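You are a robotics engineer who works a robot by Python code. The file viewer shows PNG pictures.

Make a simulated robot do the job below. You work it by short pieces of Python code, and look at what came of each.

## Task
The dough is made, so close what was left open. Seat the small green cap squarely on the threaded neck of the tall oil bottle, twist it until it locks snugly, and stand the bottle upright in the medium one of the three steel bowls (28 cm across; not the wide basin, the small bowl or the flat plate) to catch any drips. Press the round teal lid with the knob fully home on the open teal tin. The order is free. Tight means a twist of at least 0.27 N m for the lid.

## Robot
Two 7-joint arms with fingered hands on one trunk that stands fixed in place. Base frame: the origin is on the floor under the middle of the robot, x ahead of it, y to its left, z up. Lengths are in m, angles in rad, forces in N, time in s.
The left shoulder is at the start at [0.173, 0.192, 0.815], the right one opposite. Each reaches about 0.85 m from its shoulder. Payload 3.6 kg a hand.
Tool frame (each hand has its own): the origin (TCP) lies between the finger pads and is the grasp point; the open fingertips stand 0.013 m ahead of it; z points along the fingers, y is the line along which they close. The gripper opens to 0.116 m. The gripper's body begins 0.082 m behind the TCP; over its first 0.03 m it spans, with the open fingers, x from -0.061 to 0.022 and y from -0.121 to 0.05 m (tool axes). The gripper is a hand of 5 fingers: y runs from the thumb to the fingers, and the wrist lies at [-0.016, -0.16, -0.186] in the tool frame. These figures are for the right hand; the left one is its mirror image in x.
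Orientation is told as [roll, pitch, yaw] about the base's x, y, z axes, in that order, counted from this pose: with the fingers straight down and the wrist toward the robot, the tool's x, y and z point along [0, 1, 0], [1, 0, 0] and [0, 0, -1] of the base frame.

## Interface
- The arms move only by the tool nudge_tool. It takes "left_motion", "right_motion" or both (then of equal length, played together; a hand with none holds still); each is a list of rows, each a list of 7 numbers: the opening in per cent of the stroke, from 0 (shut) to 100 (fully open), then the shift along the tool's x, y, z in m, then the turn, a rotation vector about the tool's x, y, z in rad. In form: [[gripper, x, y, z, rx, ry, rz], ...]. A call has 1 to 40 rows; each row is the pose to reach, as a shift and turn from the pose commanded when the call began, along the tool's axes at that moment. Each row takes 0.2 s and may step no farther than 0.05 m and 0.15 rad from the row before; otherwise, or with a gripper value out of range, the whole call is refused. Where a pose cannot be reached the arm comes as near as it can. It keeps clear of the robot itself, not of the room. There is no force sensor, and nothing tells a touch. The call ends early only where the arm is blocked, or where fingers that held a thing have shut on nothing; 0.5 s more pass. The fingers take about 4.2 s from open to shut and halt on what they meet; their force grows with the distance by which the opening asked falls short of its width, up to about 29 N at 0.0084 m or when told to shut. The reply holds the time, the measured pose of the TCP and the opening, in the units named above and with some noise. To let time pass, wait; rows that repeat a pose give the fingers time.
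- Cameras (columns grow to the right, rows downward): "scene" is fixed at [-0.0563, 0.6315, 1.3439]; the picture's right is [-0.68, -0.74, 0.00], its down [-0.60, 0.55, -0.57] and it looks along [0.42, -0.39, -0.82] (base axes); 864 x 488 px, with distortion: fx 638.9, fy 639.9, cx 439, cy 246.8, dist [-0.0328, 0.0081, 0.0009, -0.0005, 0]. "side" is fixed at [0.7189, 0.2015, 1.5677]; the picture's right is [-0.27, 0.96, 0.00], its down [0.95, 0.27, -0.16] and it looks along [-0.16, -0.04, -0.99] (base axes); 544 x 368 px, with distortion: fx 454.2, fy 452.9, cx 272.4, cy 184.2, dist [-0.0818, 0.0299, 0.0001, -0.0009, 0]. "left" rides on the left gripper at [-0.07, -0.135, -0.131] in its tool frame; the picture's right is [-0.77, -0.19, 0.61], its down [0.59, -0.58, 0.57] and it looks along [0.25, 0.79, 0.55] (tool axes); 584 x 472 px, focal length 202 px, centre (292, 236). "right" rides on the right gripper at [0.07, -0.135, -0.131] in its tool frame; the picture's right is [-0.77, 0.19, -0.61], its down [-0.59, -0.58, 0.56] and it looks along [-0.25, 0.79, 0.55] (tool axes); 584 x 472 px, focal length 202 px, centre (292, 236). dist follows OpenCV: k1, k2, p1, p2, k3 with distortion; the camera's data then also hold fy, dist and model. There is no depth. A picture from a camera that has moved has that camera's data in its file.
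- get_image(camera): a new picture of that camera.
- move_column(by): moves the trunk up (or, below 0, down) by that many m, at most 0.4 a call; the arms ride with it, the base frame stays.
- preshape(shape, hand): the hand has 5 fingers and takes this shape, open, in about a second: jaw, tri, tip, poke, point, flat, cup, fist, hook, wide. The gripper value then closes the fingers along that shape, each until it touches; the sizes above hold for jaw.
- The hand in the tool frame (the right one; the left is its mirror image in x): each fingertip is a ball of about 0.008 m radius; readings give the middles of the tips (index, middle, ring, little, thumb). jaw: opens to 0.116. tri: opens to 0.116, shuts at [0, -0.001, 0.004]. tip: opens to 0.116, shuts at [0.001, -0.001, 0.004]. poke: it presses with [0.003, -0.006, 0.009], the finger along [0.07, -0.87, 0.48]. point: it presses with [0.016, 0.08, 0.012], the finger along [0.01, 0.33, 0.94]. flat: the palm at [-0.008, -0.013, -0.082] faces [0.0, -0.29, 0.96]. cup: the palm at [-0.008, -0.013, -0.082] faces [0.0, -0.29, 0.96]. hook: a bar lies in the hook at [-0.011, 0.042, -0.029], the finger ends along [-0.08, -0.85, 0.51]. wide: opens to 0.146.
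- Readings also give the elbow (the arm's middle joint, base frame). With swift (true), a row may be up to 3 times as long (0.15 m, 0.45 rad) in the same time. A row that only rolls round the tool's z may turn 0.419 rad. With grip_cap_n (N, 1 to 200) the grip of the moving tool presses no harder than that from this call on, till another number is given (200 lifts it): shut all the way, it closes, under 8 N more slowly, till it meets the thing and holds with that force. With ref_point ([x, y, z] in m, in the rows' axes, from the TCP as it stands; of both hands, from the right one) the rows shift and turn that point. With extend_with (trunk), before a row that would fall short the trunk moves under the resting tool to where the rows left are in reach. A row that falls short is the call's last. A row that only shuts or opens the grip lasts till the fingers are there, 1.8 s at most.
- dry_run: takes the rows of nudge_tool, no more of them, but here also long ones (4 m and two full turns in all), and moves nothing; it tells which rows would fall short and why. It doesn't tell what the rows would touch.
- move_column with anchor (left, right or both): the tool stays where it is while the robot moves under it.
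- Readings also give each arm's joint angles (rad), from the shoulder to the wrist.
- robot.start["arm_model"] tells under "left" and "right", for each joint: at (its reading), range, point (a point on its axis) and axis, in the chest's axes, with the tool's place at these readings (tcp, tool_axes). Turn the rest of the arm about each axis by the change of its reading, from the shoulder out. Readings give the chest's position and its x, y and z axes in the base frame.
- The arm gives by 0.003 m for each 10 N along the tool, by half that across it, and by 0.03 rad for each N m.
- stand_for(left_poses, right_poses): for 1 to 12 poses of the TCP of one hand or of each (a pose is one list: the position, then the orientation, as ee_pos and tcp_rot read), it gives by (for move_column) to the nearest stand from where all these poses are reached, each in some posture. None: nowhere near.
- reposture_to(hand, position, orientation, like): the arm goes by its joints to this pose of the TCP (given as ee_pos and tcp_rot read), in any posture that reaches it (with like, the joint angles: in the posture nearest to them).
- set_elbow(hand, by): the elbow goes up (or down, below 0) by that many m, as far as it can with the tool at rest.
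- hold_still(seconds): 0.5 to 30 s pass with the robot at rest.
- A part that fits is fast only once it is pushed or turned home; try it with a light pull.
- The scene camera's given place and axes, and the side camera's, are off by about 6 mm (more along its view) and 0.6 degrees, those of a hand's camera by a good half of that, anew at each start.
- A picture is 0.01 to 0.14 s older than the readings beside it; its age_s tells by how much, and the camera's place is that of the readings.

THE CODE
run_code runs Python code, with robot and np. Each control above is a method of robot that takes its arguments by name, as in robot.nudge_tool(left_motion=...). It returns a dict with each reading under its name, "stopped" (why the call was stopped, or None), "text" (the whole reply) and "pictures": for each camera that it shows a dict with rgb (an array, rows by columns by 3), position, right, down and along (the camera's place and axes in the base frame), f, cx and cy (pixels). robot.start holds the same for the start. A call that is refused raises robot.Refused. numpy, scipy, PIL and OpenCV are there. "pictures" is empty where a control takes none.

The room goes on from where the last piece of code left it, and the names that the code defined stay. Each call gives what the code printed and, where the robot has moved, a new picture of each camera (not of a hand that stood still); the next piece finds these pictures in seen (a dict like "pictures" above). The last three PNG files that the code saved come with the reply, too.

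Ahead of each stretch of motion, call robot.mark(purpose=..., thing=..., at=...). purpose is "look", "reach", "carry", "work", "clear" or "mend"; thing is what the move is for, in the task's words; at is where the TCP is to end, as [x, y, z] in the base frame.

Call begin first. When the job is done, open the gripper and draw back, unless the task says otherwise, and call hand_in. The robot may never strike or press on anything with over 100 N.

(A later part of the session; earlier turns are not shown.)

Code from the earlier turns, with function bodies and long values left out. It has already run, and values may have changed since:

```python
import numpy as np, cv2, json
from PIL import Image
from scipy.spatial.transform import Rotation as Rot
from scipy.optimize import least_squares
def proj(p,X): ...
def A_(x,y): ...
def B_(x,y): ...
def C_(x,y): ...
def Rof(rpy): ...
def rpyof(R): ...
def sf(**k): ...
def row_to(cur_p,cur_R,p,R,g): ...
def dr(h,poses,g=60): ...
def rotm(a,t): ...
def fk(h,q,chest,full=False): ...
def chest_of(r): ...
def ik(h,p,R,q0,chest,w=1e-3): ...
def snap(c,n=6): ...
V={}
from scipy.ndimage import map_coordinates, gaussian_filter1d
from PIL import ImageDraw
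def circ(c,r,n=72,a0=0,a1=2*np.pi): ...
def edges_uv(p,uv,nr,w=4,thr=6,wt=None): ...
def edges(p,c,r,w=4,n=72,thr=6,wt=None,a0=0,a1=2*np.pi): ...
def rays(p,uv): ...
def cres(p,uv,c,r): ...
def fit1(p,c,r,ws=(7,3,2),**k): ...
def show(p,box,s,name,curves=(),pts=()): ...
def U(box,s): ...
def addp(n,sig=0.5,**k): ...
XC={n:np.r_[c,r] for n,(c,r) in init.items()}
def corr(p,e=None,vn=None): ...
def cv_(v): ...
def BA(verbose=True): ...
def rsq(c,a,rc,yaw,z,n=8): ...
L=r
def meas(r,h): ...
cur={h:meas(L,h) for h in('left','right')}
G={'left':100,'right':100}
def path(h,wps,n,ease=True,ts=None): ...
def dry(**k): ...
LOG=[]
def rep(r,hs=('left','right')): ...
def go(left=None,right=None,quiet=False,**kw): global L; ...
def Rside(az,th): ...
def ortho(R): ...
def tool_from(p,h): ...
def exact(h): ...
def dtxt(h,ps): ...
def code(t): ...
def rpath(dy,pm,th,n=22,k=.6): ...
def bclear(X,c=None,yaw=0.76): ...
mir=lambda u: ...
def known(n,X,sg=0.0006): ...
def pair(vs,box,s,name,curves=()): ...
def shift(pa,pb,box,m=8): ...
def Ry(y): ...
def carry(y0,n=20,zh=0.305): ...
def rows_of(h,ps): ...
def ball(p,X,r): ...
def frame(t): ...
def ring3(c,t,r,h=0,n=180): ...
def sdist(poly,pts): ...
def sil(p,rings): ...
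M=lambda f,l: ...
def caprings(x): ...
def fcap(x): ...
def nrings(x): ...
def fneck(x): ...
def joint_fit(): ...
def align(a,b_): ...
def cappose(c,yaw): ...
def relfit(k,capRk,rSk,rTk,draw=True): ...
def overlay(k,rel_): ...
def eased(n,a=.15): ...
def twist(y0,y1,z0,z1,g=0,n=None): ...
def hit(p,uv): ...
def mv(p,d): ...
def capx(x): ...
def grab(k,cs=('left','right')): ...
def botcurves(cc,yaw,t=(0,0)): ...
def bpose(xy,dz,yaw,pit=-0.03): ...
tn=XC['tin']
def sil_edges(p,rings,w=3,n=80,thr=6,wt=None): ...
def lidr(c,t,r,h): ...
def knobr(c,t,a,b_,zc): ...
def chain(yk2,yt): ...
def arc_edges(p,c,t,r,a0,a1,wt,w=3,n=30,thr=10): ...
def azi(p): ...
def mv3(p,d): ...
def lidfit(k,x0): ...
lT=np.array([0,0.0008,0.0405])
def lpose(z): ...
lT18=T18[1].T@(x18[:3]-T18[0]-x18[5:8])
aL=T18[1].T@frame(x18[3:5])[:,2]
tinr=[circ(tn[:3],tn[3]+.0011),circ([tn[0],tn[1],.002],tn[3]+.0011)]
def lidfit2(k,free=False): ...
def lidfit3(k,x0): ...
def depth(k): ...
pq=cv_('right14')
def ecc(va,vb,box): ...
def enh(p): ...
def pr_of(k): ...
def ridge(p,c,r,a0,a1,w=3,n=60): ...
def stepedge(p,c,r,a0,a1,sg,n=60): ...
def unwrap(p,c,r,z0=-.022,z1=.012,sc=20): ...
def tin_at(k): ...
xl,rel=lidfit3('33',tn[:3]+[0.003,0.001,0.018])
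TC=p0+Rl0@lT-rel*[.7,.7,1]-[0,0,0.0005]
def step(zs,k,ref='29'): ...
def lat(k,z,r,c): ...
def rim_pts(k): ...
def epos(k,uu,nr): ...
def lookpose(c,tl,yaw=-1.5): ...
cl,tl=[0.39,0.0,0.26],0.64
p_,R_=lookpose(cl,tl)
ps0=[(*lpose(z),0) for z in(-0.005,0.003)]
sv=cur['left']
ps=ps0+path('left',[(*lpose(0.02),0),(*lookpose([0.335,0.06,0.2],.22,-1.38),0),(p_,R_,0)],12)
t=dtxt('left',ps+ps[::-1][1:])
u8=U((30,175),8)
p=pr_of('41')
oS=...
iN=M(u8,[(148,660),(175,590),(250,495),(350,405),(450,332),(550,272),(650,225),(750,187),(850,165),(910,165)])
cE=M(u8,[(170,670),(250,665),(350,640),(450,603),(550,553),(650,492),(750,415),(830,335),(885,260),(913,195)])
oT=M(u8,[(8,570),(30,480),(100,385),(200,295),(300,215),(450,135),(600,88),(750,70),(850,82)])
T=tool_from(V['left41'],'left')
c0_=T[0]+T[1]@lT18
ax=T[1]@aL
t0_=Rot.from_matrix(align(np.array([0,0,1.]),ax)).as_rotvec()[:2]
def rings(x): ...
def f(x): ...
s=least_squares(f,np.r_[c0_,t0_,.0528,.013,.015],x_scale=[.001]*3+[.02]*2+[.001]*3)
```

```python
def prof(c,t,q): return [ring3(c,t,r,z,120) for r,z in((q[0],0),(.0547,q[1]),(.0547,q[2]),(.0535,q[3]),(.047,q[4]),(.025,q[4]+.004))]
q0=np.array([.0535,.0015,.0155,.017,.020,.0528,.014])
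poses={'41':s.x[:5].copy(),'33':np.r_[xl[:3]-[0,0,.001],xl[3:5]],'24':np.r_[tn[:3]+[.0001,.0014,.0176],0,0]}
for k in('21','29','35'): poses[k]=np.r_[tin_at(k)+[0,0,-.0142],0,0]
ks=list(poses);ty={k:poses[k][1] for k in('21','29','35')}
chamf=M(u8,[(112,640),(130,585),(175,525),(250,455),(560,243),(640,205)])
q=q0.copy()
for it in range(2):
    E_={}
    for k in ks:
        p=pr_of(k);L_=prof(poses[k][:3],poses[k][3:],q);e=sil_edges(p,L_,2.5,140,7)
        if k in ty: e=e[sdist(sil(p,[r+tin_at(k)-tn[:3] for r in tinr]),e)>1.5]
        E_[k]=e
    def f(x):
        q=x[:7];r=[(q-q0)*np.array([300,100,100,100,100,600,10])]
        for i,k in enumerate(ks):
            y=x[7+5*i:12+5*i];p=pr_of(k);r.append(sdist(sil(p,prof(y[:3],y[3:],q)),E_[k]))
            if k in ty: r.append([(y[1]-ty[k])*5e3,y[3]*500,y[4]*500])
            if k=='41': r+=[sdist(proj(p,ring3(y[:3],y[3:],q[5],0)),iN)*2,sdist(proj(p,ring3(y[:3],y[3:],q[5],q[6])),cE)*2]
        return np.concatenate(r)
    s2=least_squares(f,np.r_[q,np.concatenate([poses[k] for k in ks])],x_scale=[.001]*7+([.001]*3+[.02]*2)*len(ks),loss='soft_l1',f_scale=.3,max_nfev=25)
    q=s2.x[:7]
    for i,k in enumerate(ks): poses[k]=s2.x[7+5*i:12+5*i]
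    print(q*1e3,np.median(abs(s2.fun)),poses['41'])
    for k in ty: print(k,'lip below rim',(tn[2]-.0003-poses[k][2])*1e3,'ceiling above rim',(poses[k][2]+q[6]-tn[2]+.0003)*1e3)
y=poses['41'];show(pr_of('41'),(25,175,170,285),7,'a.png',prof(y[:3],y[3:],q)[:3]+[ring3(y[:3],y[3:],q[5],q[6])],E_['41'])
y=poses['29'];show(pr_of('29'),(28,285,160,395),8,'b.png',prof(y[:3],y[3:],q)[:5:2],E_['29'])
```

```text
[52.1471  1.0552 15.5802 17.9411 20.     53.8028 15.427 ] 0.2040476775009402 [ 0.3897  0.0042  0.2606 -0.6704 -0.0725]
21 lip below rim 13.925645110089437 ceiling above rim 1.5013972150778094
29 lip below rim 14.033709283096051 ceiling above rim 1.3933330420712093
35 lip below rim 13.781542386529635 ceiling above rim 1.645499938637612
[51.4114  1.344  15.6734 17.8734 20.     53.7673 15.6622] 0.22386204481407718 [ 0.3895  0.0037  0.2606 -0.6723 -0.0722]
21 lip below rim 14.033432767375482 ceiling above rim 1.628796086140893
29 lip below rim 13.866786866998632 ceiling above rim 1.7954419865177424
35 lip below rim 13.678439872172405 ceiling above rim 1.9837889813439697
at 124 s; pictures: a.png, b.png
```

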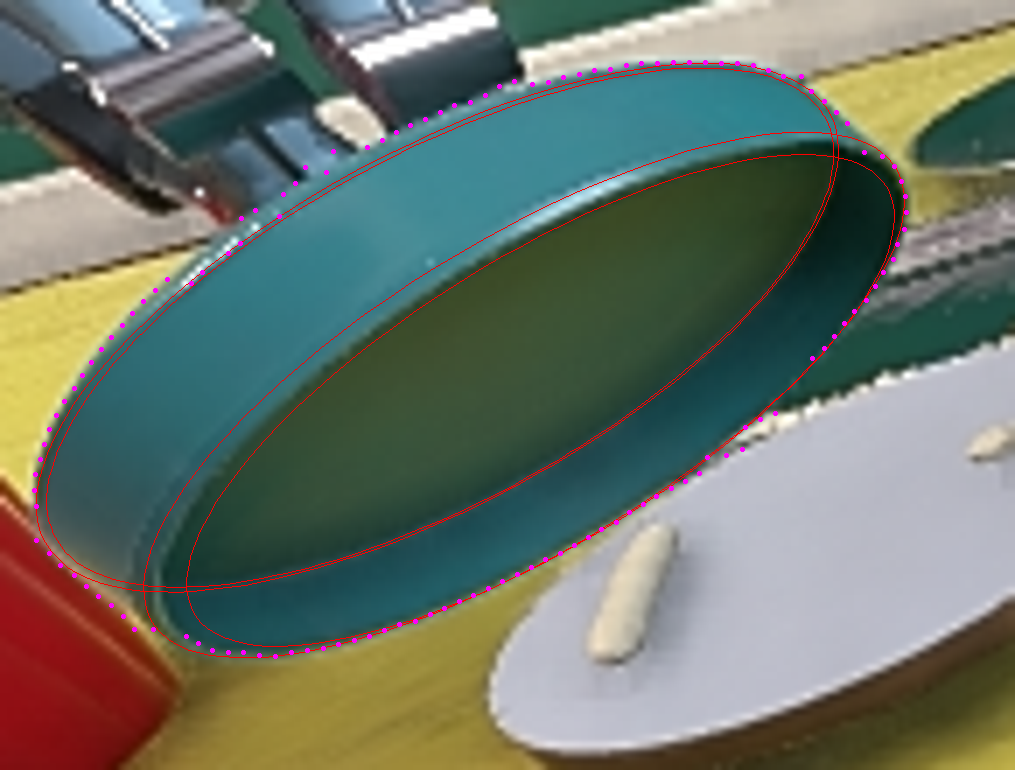

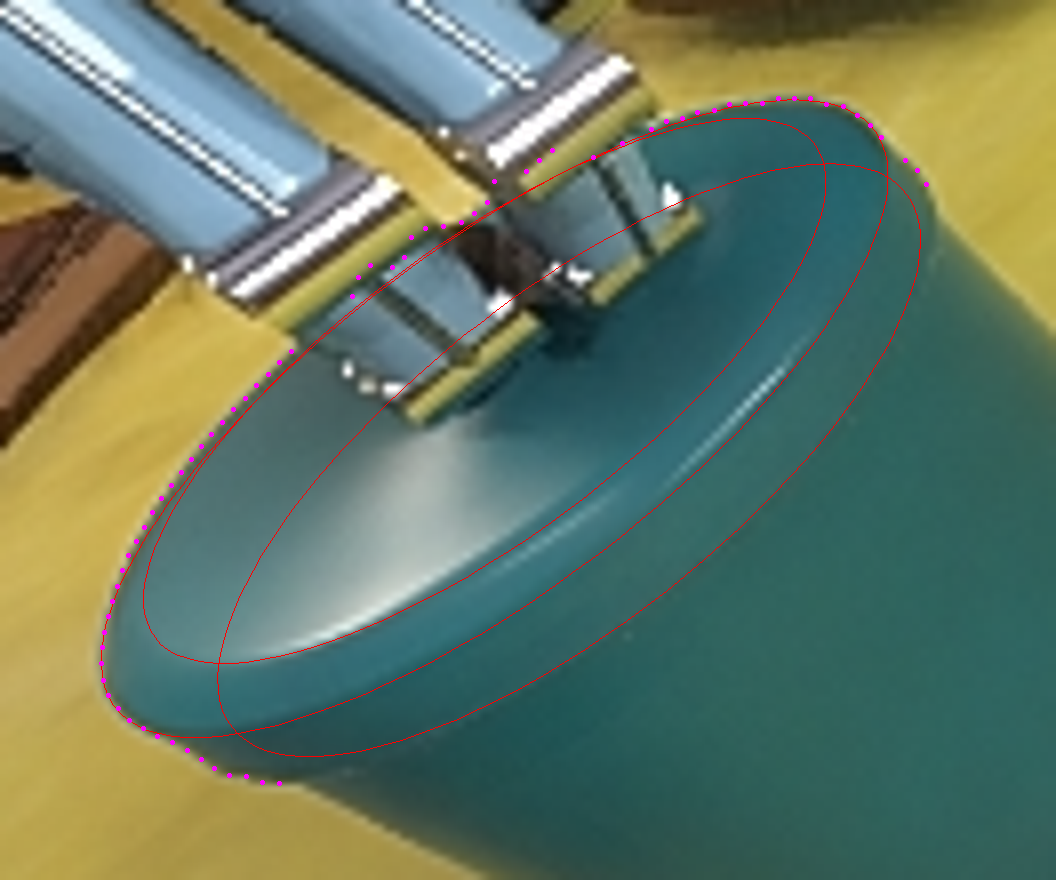

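```python
def profile(p,c,t,r,a0,da,zs):
    a=a0+np.linspace(-da,da,120);F=frame(t);out=[]
    for z in zs:
        u=proj(p,c+np.c_[r*np.cos(a),r*np.sin(a),0*a+z]@F.T);out.append([map_coordinates(p['rgbf'][...,i],[u[:,1],u[:,0]],order=1).mean() for i in range(3)])
    return np.array(out)
def plot(curves,name,W=1200,H=260):
    im=Image.new('RGB',(W,H*len(curves)),'white');d=ImageDraw.Draw(im)
    for j,(lab,zs,pr_) in enumerate(curves):
        X=lambda z:(z-zs[0])/(zs[-1]-zs[0])*W;lo,hi=pr_.min(),pr_.max()
        for z in np.arange(np.ceil(zs[0]*1e3),zs[-1]*1e3): d.line((X(z/1e3),H*j,X(z/1e3),H*j+H),fill=(225,225,225));d.text((X(z/1e3)+1,H*j+H-12),str(int(z)),fill=0)
        for i,c in enumerate(('red','green','blue')):
            v=pr_[:,i];lo,hi=v.min(),v.max();d.line([(X(z),H*j+H-15-(H-30)*(w-lo)/(hi-lo)) for z,w in zip(zs,v)],fill=c)
        d.text((5,H*j+3),lab,fill=0)
    im.save(name)
zs=np.arange(-.005,.02,.0001);a=azi(pq);y=s.x
F=frame(y[3:5]);v=F.T@(pq['position']-y[:3]);af=np.arctan2(v[1],v[0])
cu=[('41 far wall r=53.3',zs,profile(pr_of('41'),y[:3],y[3:5],.0533,af+np.pi+.25,.25,zs)),('41 far wall b',zs,profile(pr_of('41'),y[:3],y[3:5],.0533,af+np.pi-.25,.25,zs)),
 ('33 near hover',zs,profile(pr_of('33'),xl[:3],xl[3:5],.0548,a-.3,.3,zs)),('29 seated',zs-.013,profile(pr_of('29'),tin_at('29'),(0,0),.0548,a-.3,.3,zs-.013)),('rim 18 r=52',zs-.01,profile(pr_of('18'),tn[:3],(0,0),.052,a-.3,.3,zs-.01))]
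plot(cu,'a.png',H=210)
```

```text
at 124 s; pictures: a.png
```

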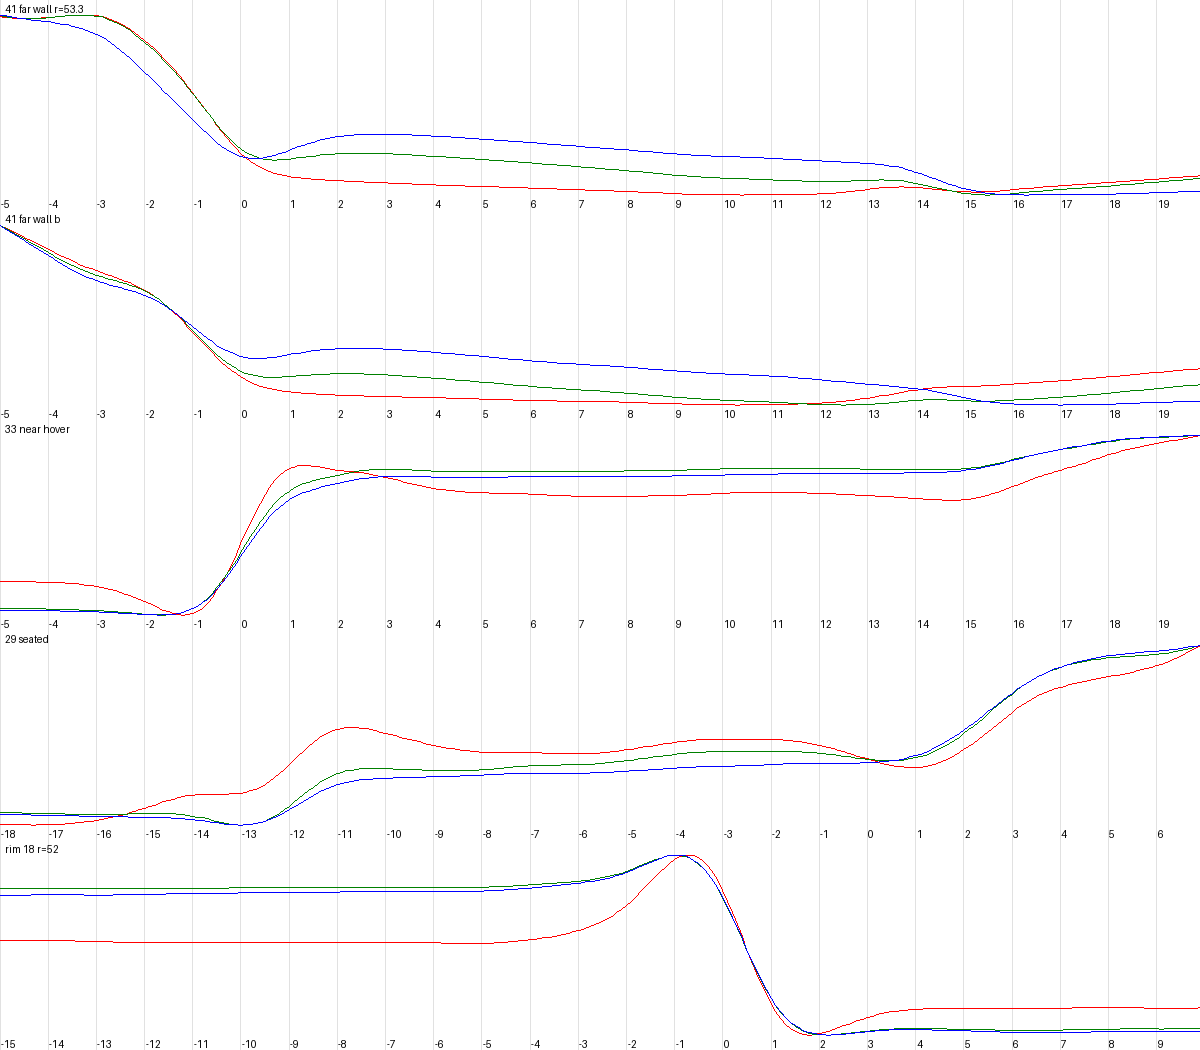

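```python
print([r_['time'] for c,r_ in LOG[-12:]])
TC=TC+[-0.0004,0,0]
ps=path('left',[(*lookpose([0.335,0.06,0.2],.22,-1.38),0),(*lpose(0.028),0),(*lpose(0.018),0)],13)
t=dtxt('left',ps+[(*lpose(z),0) for z in(0,-.015,-.035)]);print(t)
if 'every row' in t:
    robot.mark(purpose='carry',thing='round teal lid with the knob',at=[float(x) for x in lpose(-0.0135)[0]])
    go(left=ps);grab('42')
    xl,rel=lidfit3('42',tn[:3]+[0.003,0.001,0.018])
```

```text
[110.3, 111.2, 112.5, 114.5, 117.4, 118.4, 118.9, 119.3, 119.9, 120.3, 120.8, 124.0]
every row is in reach
["left joints allow a turn about the tool's z of: [0.0, -0.524]"]
t 127.1 stopped None
  left [0.3158 0.0686 0.1924] [-0.027, 0.006, -1.307] err mm [-1.   0.1  0.3] mrad [-7.7  0.6  1.4] gap 0.0095
    tips [[-0.0093, 0.0121, 0.0051], [0.0099, 0.0094, 0.0043], [0.0264, -0.0246, -0.0656], [0.0381, -0.0271, -0.0714], [0.0003, -0.016, 0.0031]]
    q [0.51, 0.953, -1.127, 1.745, -1.895, 0.094, 2.19] elbow [0.2178, 0.4185, 0.5805]
 cam left err mm [-1.74 -1.99 -1.3 ] mrad [-8.1  2.5  0. ]
 cam right err mm [-0.3   0.55 -0.91] mrad [ 1.4 -0.8 -4.8]
lid-tin mm [-0.47 -0.04 17.06] tilt [ 0.0001 -0.0155] rest [-0.0003  0.003   0.0029  0.055   0.0185  0.003   0.0014] med 0.1998058131390581
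at 127 s; pictures: scene, left, side, a.png, b.png
```

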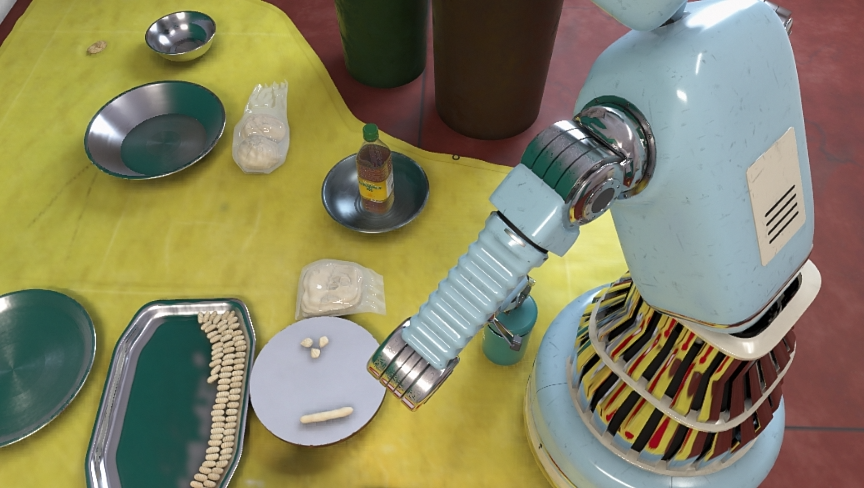

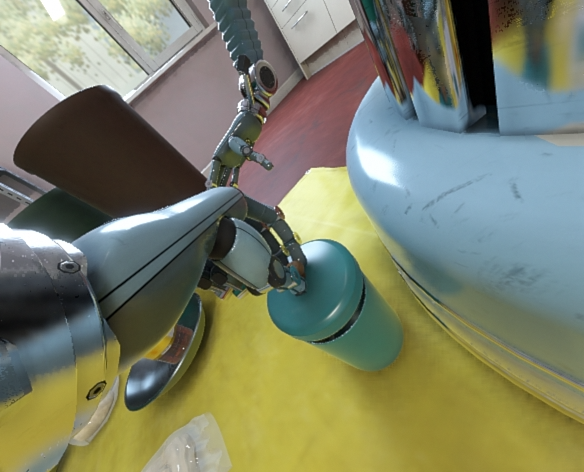

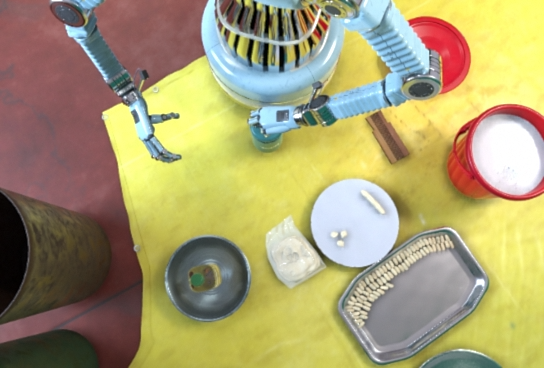

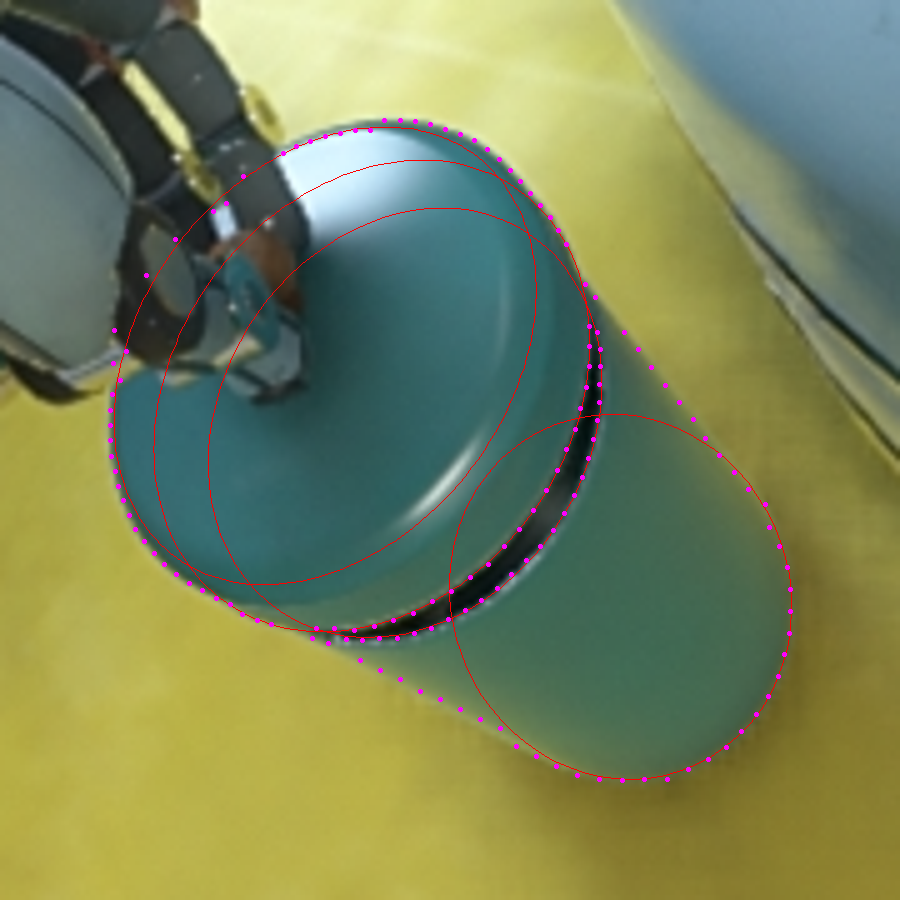

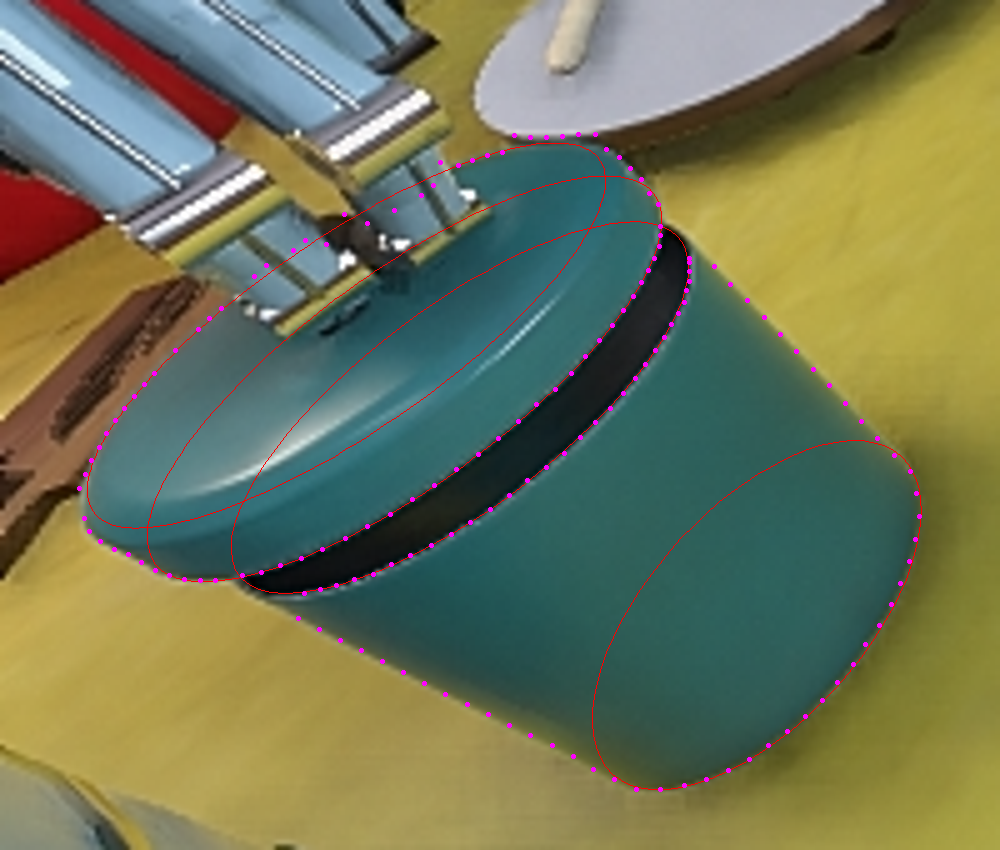

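```python
p0,Rl0=cur['left'];TC=p0+Rl0@lT-rel*[.7,.7,1]+[0,-0.0003,0];Rl=frame([0,0.010])@Rl0
robot.mark(purpose='work',thing='round teal lid with the knob',at=[float(x) for x in lpose(-0.0135)[0]])
print(L['chest axes'][2])
r=step([0.014,0.009,0.004,0.0,-0.004,-0.008,-0.012,-0.016,-0.02,-0.023,-0.0245,-0.0245],'43')
def dfit(k,ref='29'):
    (Ld,Tn),lc_=rim_pts(ref);p=pr_of(ref);d=[epos(k,*x[1:])-epos(ref,*x[1:]) for x in(Ld,Tn)]
    def f(x):
        a=((proj(p,lc_+[x[2],x[1],x[3]]+(Ld[0]-lc_)@frame(x[4:6]).T)-Ld[1])*Ld[2]).sum(1)-d[0];b_=((proj(p,Tn[0]+[x[0],x[1],0])-Tn[1])*Tn[2]).sum(1)-d[1]
        r=np.r_[a,b_];return np.r_[r[~np.isnan(r)],x[4:]*50]
    s=least_squares(f,np.zeros(6),x_scale=[.001]*4+[.02]*2,loss='soft_l1',f_scale=.2)
    print(k,'vs',ref,'tin xy',np.round(s.x[:2]*1e3,2),'lid x-tin',round((s.x[2]-s.x[0])*1e3,2),'dz',round(s.x[3]*1e3,2),'tilt',np.round(s.x[4:]*1e3,1))
dfit('43');dfit('43','34')
```

```text
[0.5566, -0.0009, 0.8308]
["left joints allow a turn about the tool's z of: [0.698, 0.0]"]
cmd -0.0245 give [ 0.5 -2.5 10.1] mrad [-4.5  4.1 -0.7] chest [0.5552, -0.0012, 0.8317] lidL [ 2.31 -1.03] lidR [ 1.95 -0.78] base [ 1.81 -0.55]
43 vs 29 tin xy [ 2.14 -2.36] lid x-tin 0.01 dz 0.68 tilt [-5.8 -0.5]
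43 vs 34 tin xy [ 0.25 -0.59] lid x-tin -0.1 dz 0.3 tilt [1.2 4.9]
at 130 s; pictures: scene, left, side
```

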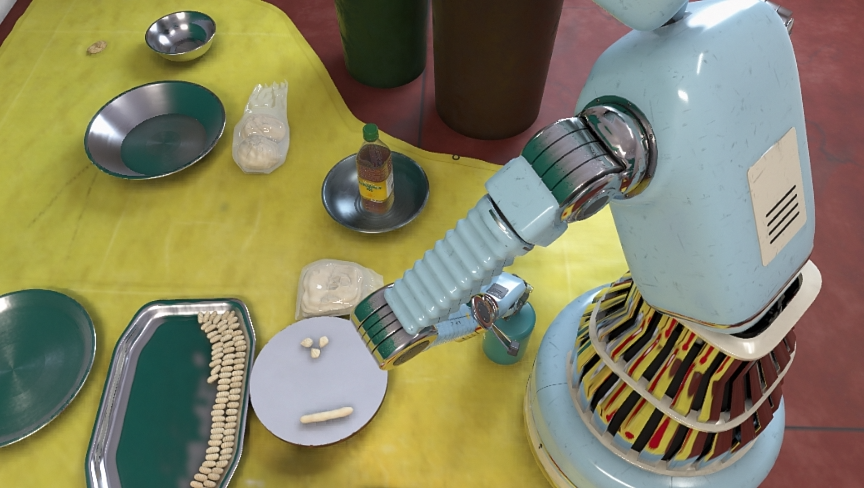

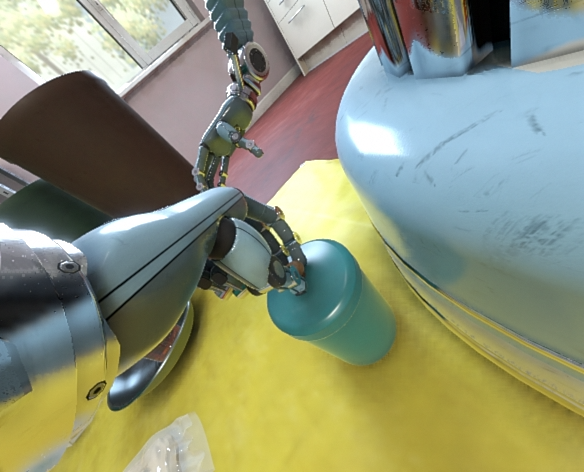

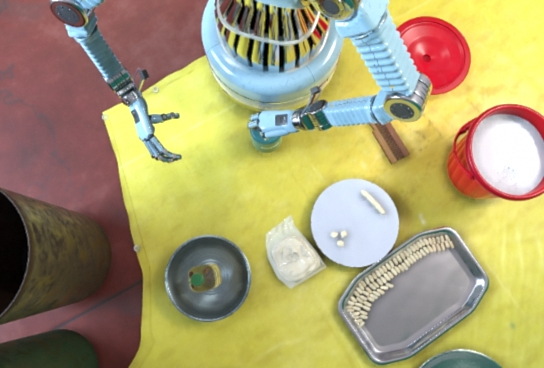

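```python
def step2(zg,k):
    r=go(left=[(*lpose(z),g) for z,g in zg],quiet=True)
    for c in('left','right'): V[c+k]=snap(c,1)
    e=tool_from(V['left'+k],'left');m=meas(r,'left')
    print('cmd',zg[-1],'give',np.round(((e[0]+m[0])/2-cur['left'][0])*1e3,1),'mrad',np.round(Rot.from_matrix(e[1]@cur['left'][1].T).as_rotvec()*1e3,1),'chest',r['chest axes'][2],r['left_fingertips'],r['time']);return r
r=step2([(-0.021,0),(-0.017,0),(-0.0145,0),(-0.0145,28)],'44');dfit('44','35')
r=step2([(-0.017,28),(-0.02,28),(-0.023,28),(-0.026,28),(-0.028,28)],'45');dfit('45','44');dfit('45','43')
pair(['right44','right45'],(20,270,200,425),3.8,'c.png')
```

```text
["left joints allow a turn about the tool's z of: [0.698, 0.0]"]
cmd (-0.0145, 28) give [ 0.4 -1.1  1.1] mrad [-4.9 -3.3  2.3] chest [0.5565, -0.0009, 0.8309] [[-0.0088, 0.024, 0.0048], [0.0084, 0.0256, 0.0037], [0.0255, -0.027, -0.051], [0.0371, -0.0284, -0.0602], [-0.0008, -0.0229, 0.0047]] 132.0
44 vs 35 tin xy [0.41 0.13] lid x-tin -0.16 dz 0.26 tilt [ 2.3 10.4]
["left joints allow a turn about the tool's z of: [0.698, -0.175]"]
cmd (-0.028, 28) give [-0.3 -4.3 12.9] mrad [-30.8  -9.8   3.7] chest [0.5552, -0.0009, 0.8317] [[-0.0079, 0.0206, 0.003], [0.0109, 0.0221, 0.0029], [0.0255, -0.027, -0.051], [0.0377, -0.0284, -0.0597], [-0.0003, -0.0238, 0.0041]] 133.5
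45 vs 44 tin xy [ 0.31 -0.08] lid x-tin 0.0 dz 0.01 tilt [-0.2 -0.3]
45 vs 43 tin xy [-0.02  1.05] lid x-tin -0.09 dz -0.04 tilt [4.1 2.4]
at 133 s; pictures: scene, left, side, c.png
```

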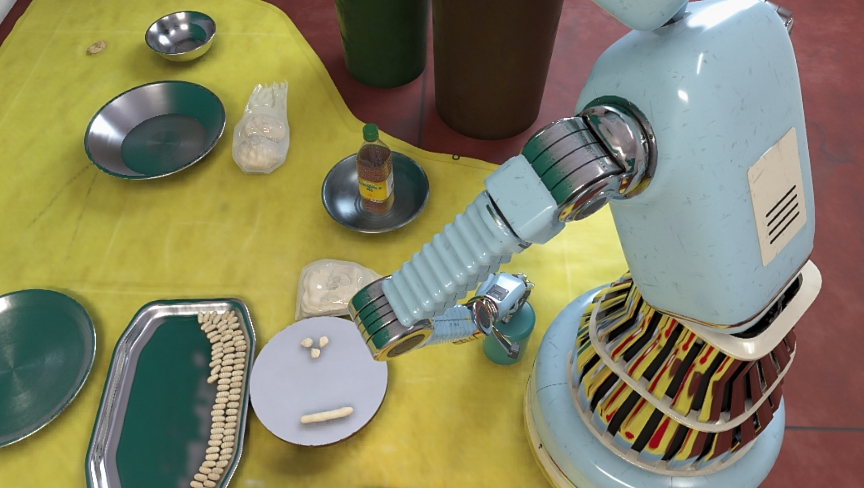

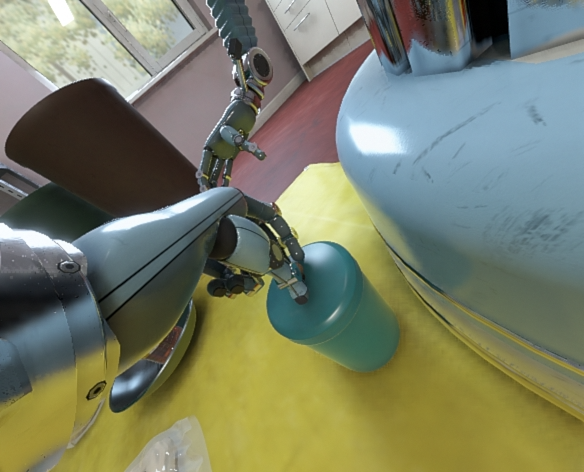

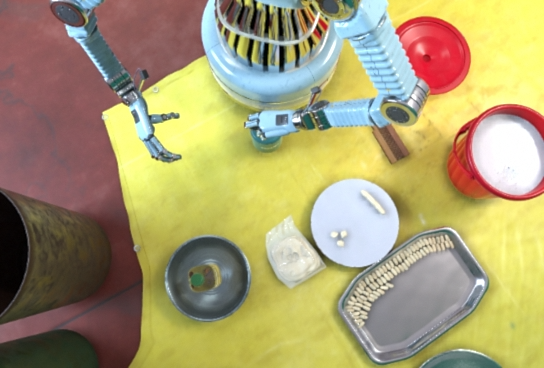

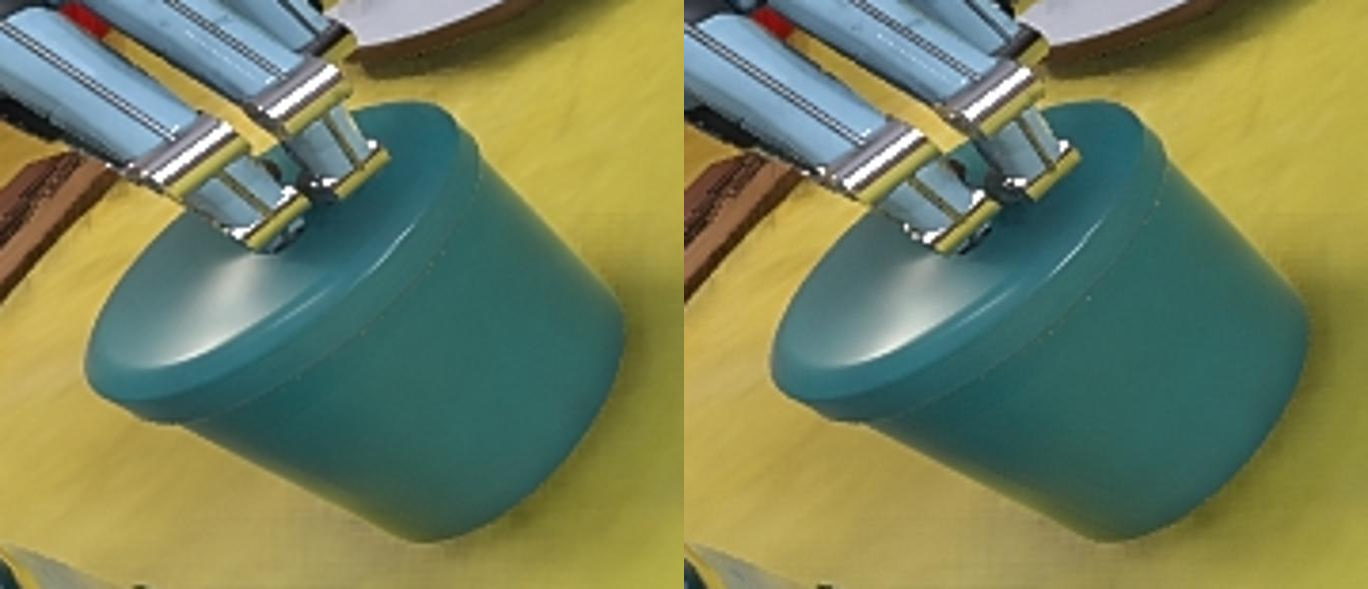

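```python
pe=np.array([0.37,0.17,0.30])
ps0=[(*lpose(z),g) for z,g in((-0.023,28),(-0.016,28),(-0.009,33))]
sv=cur['left'],G['left'];cur['left']=lpose(-0.009);G['left']=33
ps=ps0+path('left',[(*lpose(0.035),55),(pe,Ry(-1.0),100)],13);cur['left'],G['left']=sv
t=dtxt('left',ps);print(t)
if 'every row' in t:
    robot.mark(purpose='clear',thing='round teal lid with the knob',at=[float(x) for x in pe])
    go(left=ps);grab('46',('left','right','scene','side'));dfit('46','44')
    for c in('scene','side'): V[c+'46']=snap(c,4)
    d=np.abs(V['scene46']['rgbf']/V['scene46']['rgbf'].mean()-V['scene0']['rgbf']/V['scene0']['rgbf'].mean()).sum(2);Image.fromarray(np.clip(d*200,0,255).astype(np.uint8)).save('a.png')
    cs=botcurves(np.array([.8372,.0135,.2605]),.51)+[circ(XC['bowl'][:3],XC['bowl'][3])]
    show(cv_('scene46'),(310,110,440,245),7,'b.png',cs)
    show(pr_of('46'),(10,100,380,430),3,'c.png')
```

```text
every row is in reach
["left joints allow a turn about the tool's z of: [0.0, -0.698]"]
t 137.2 stopped None
  left [0.3706 0.172  0.2994] [-0.003, -0.011, -1.0] err mm [ 0.6  2.  -0.6] mrad [-10.9  -3.4  -0. ] gap 0.1157
    tips [[-0.0102, 0.0661, 0.0054], [0.0087, 0.0648, 0.0049], [0.0255, -0.027, -0.051], [0.0377, -0.0284, -0.0597], [0.0, -0.0668, 0.0047]]
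    q [0.099, 1.236, -0.604, 2.072, -1.983, 0.087, 2.487] elbow [0.1595, 0.4824, 0.6765]
 cam left err mm [ 0.53  1.08 -1.38] mrad [-9.6 -2.2  0.1]
 cam right err mm [-0.3   0.56 -0.91] mrad [ 1.5 -0.8 -4.8]
46 vs 44 tin xy [-1.13 -9.27] lid x-tin 0.4 dz -0.72 tilt [14.   7.8]
at 137 s; pictures: scene, left, side, a.png, b.png, c.png
```

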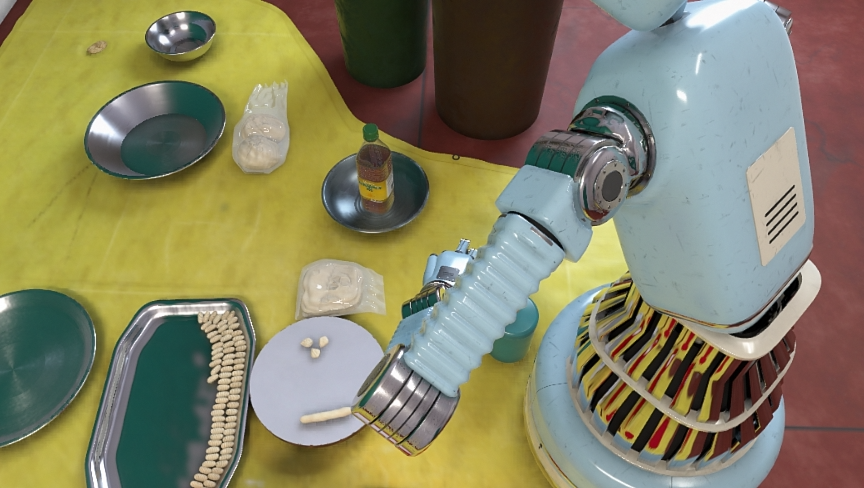

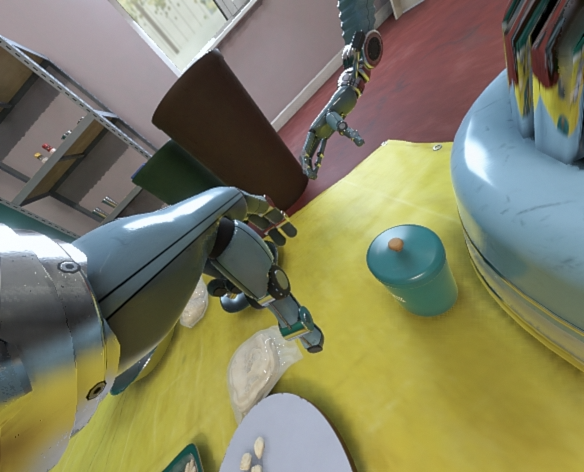

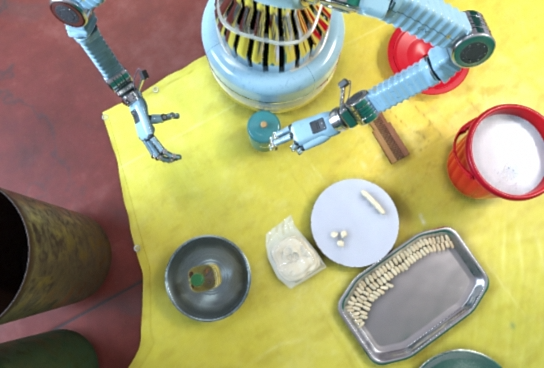

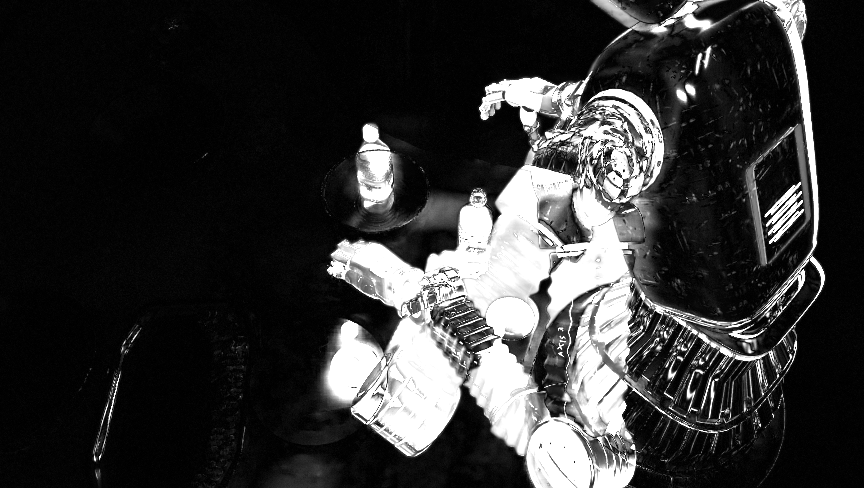

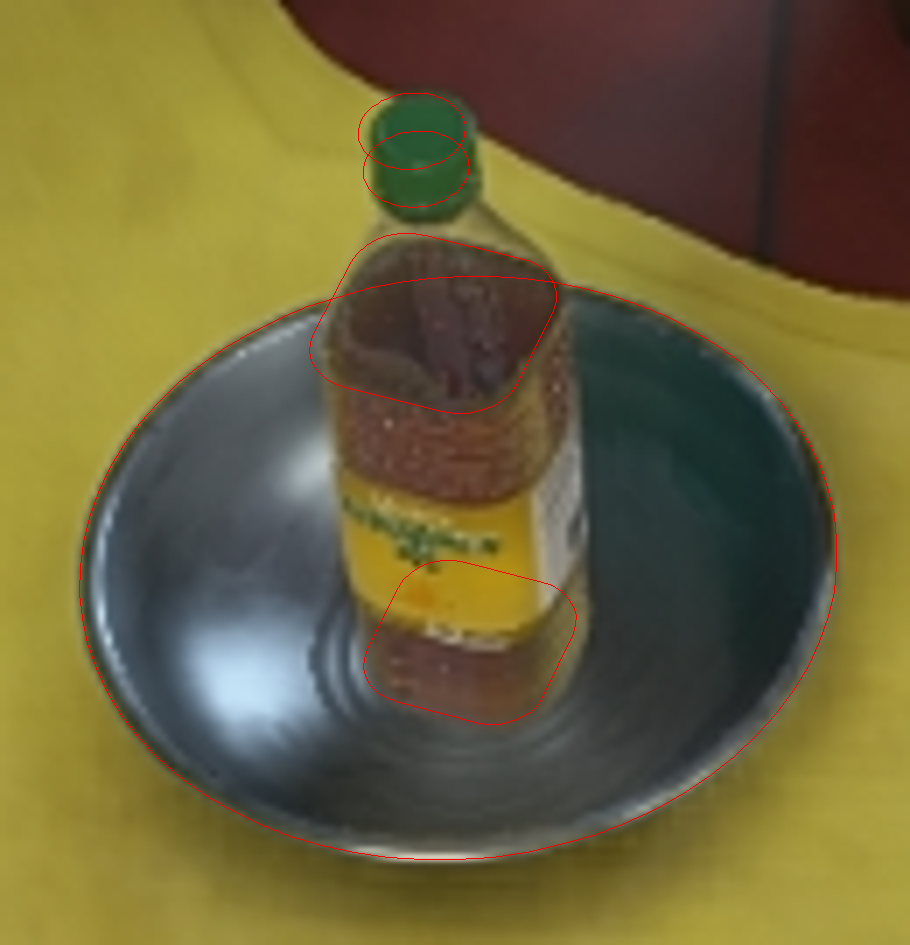

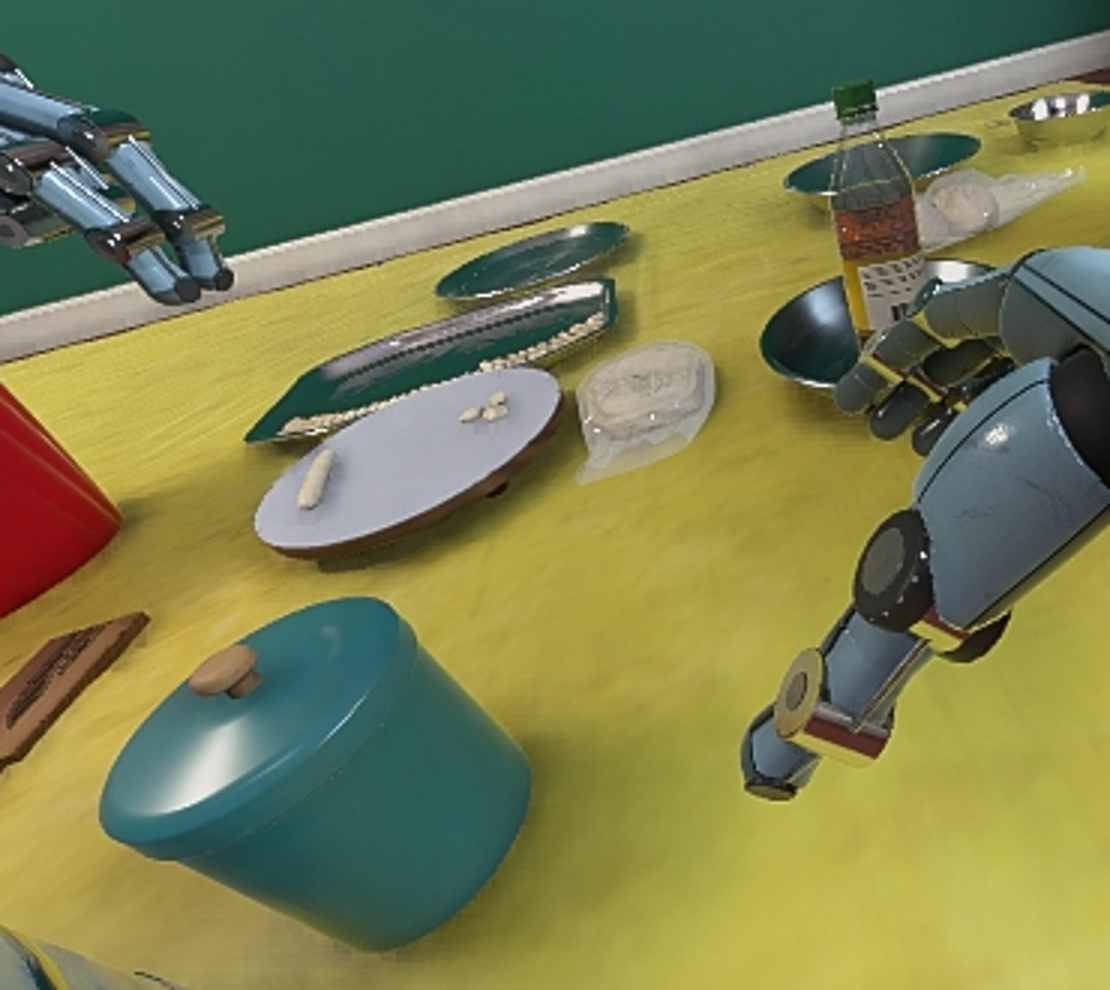

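```python
from PIL import Image
import cv2
P={}
for c in ["scene","side","left","right"]:
    r=robot.get_image(camera=c)
    P[c]=r["pictures"][c]
print(r["text"])
for c in ["scene","side"]:
    im=Image.fromarray(P[c]["rgb"]); im=im.resize((im.width*2,im.height*2),Image.LANCZOS); im.save(f"fin_{c}.png")
a=np.concatenate([P["left"]["rgb"],P["right"]["rgb"]],1)
im=Image.fromarray(a); im=im.resize((int(im.width*1.5),int(im.height*1.5)),Image.LANCZOS); im.save("fin_hands.png")
```

```text
taken
at 137 s; pictures: fin_scene.png, fin_side.png, fin_hands.png
```

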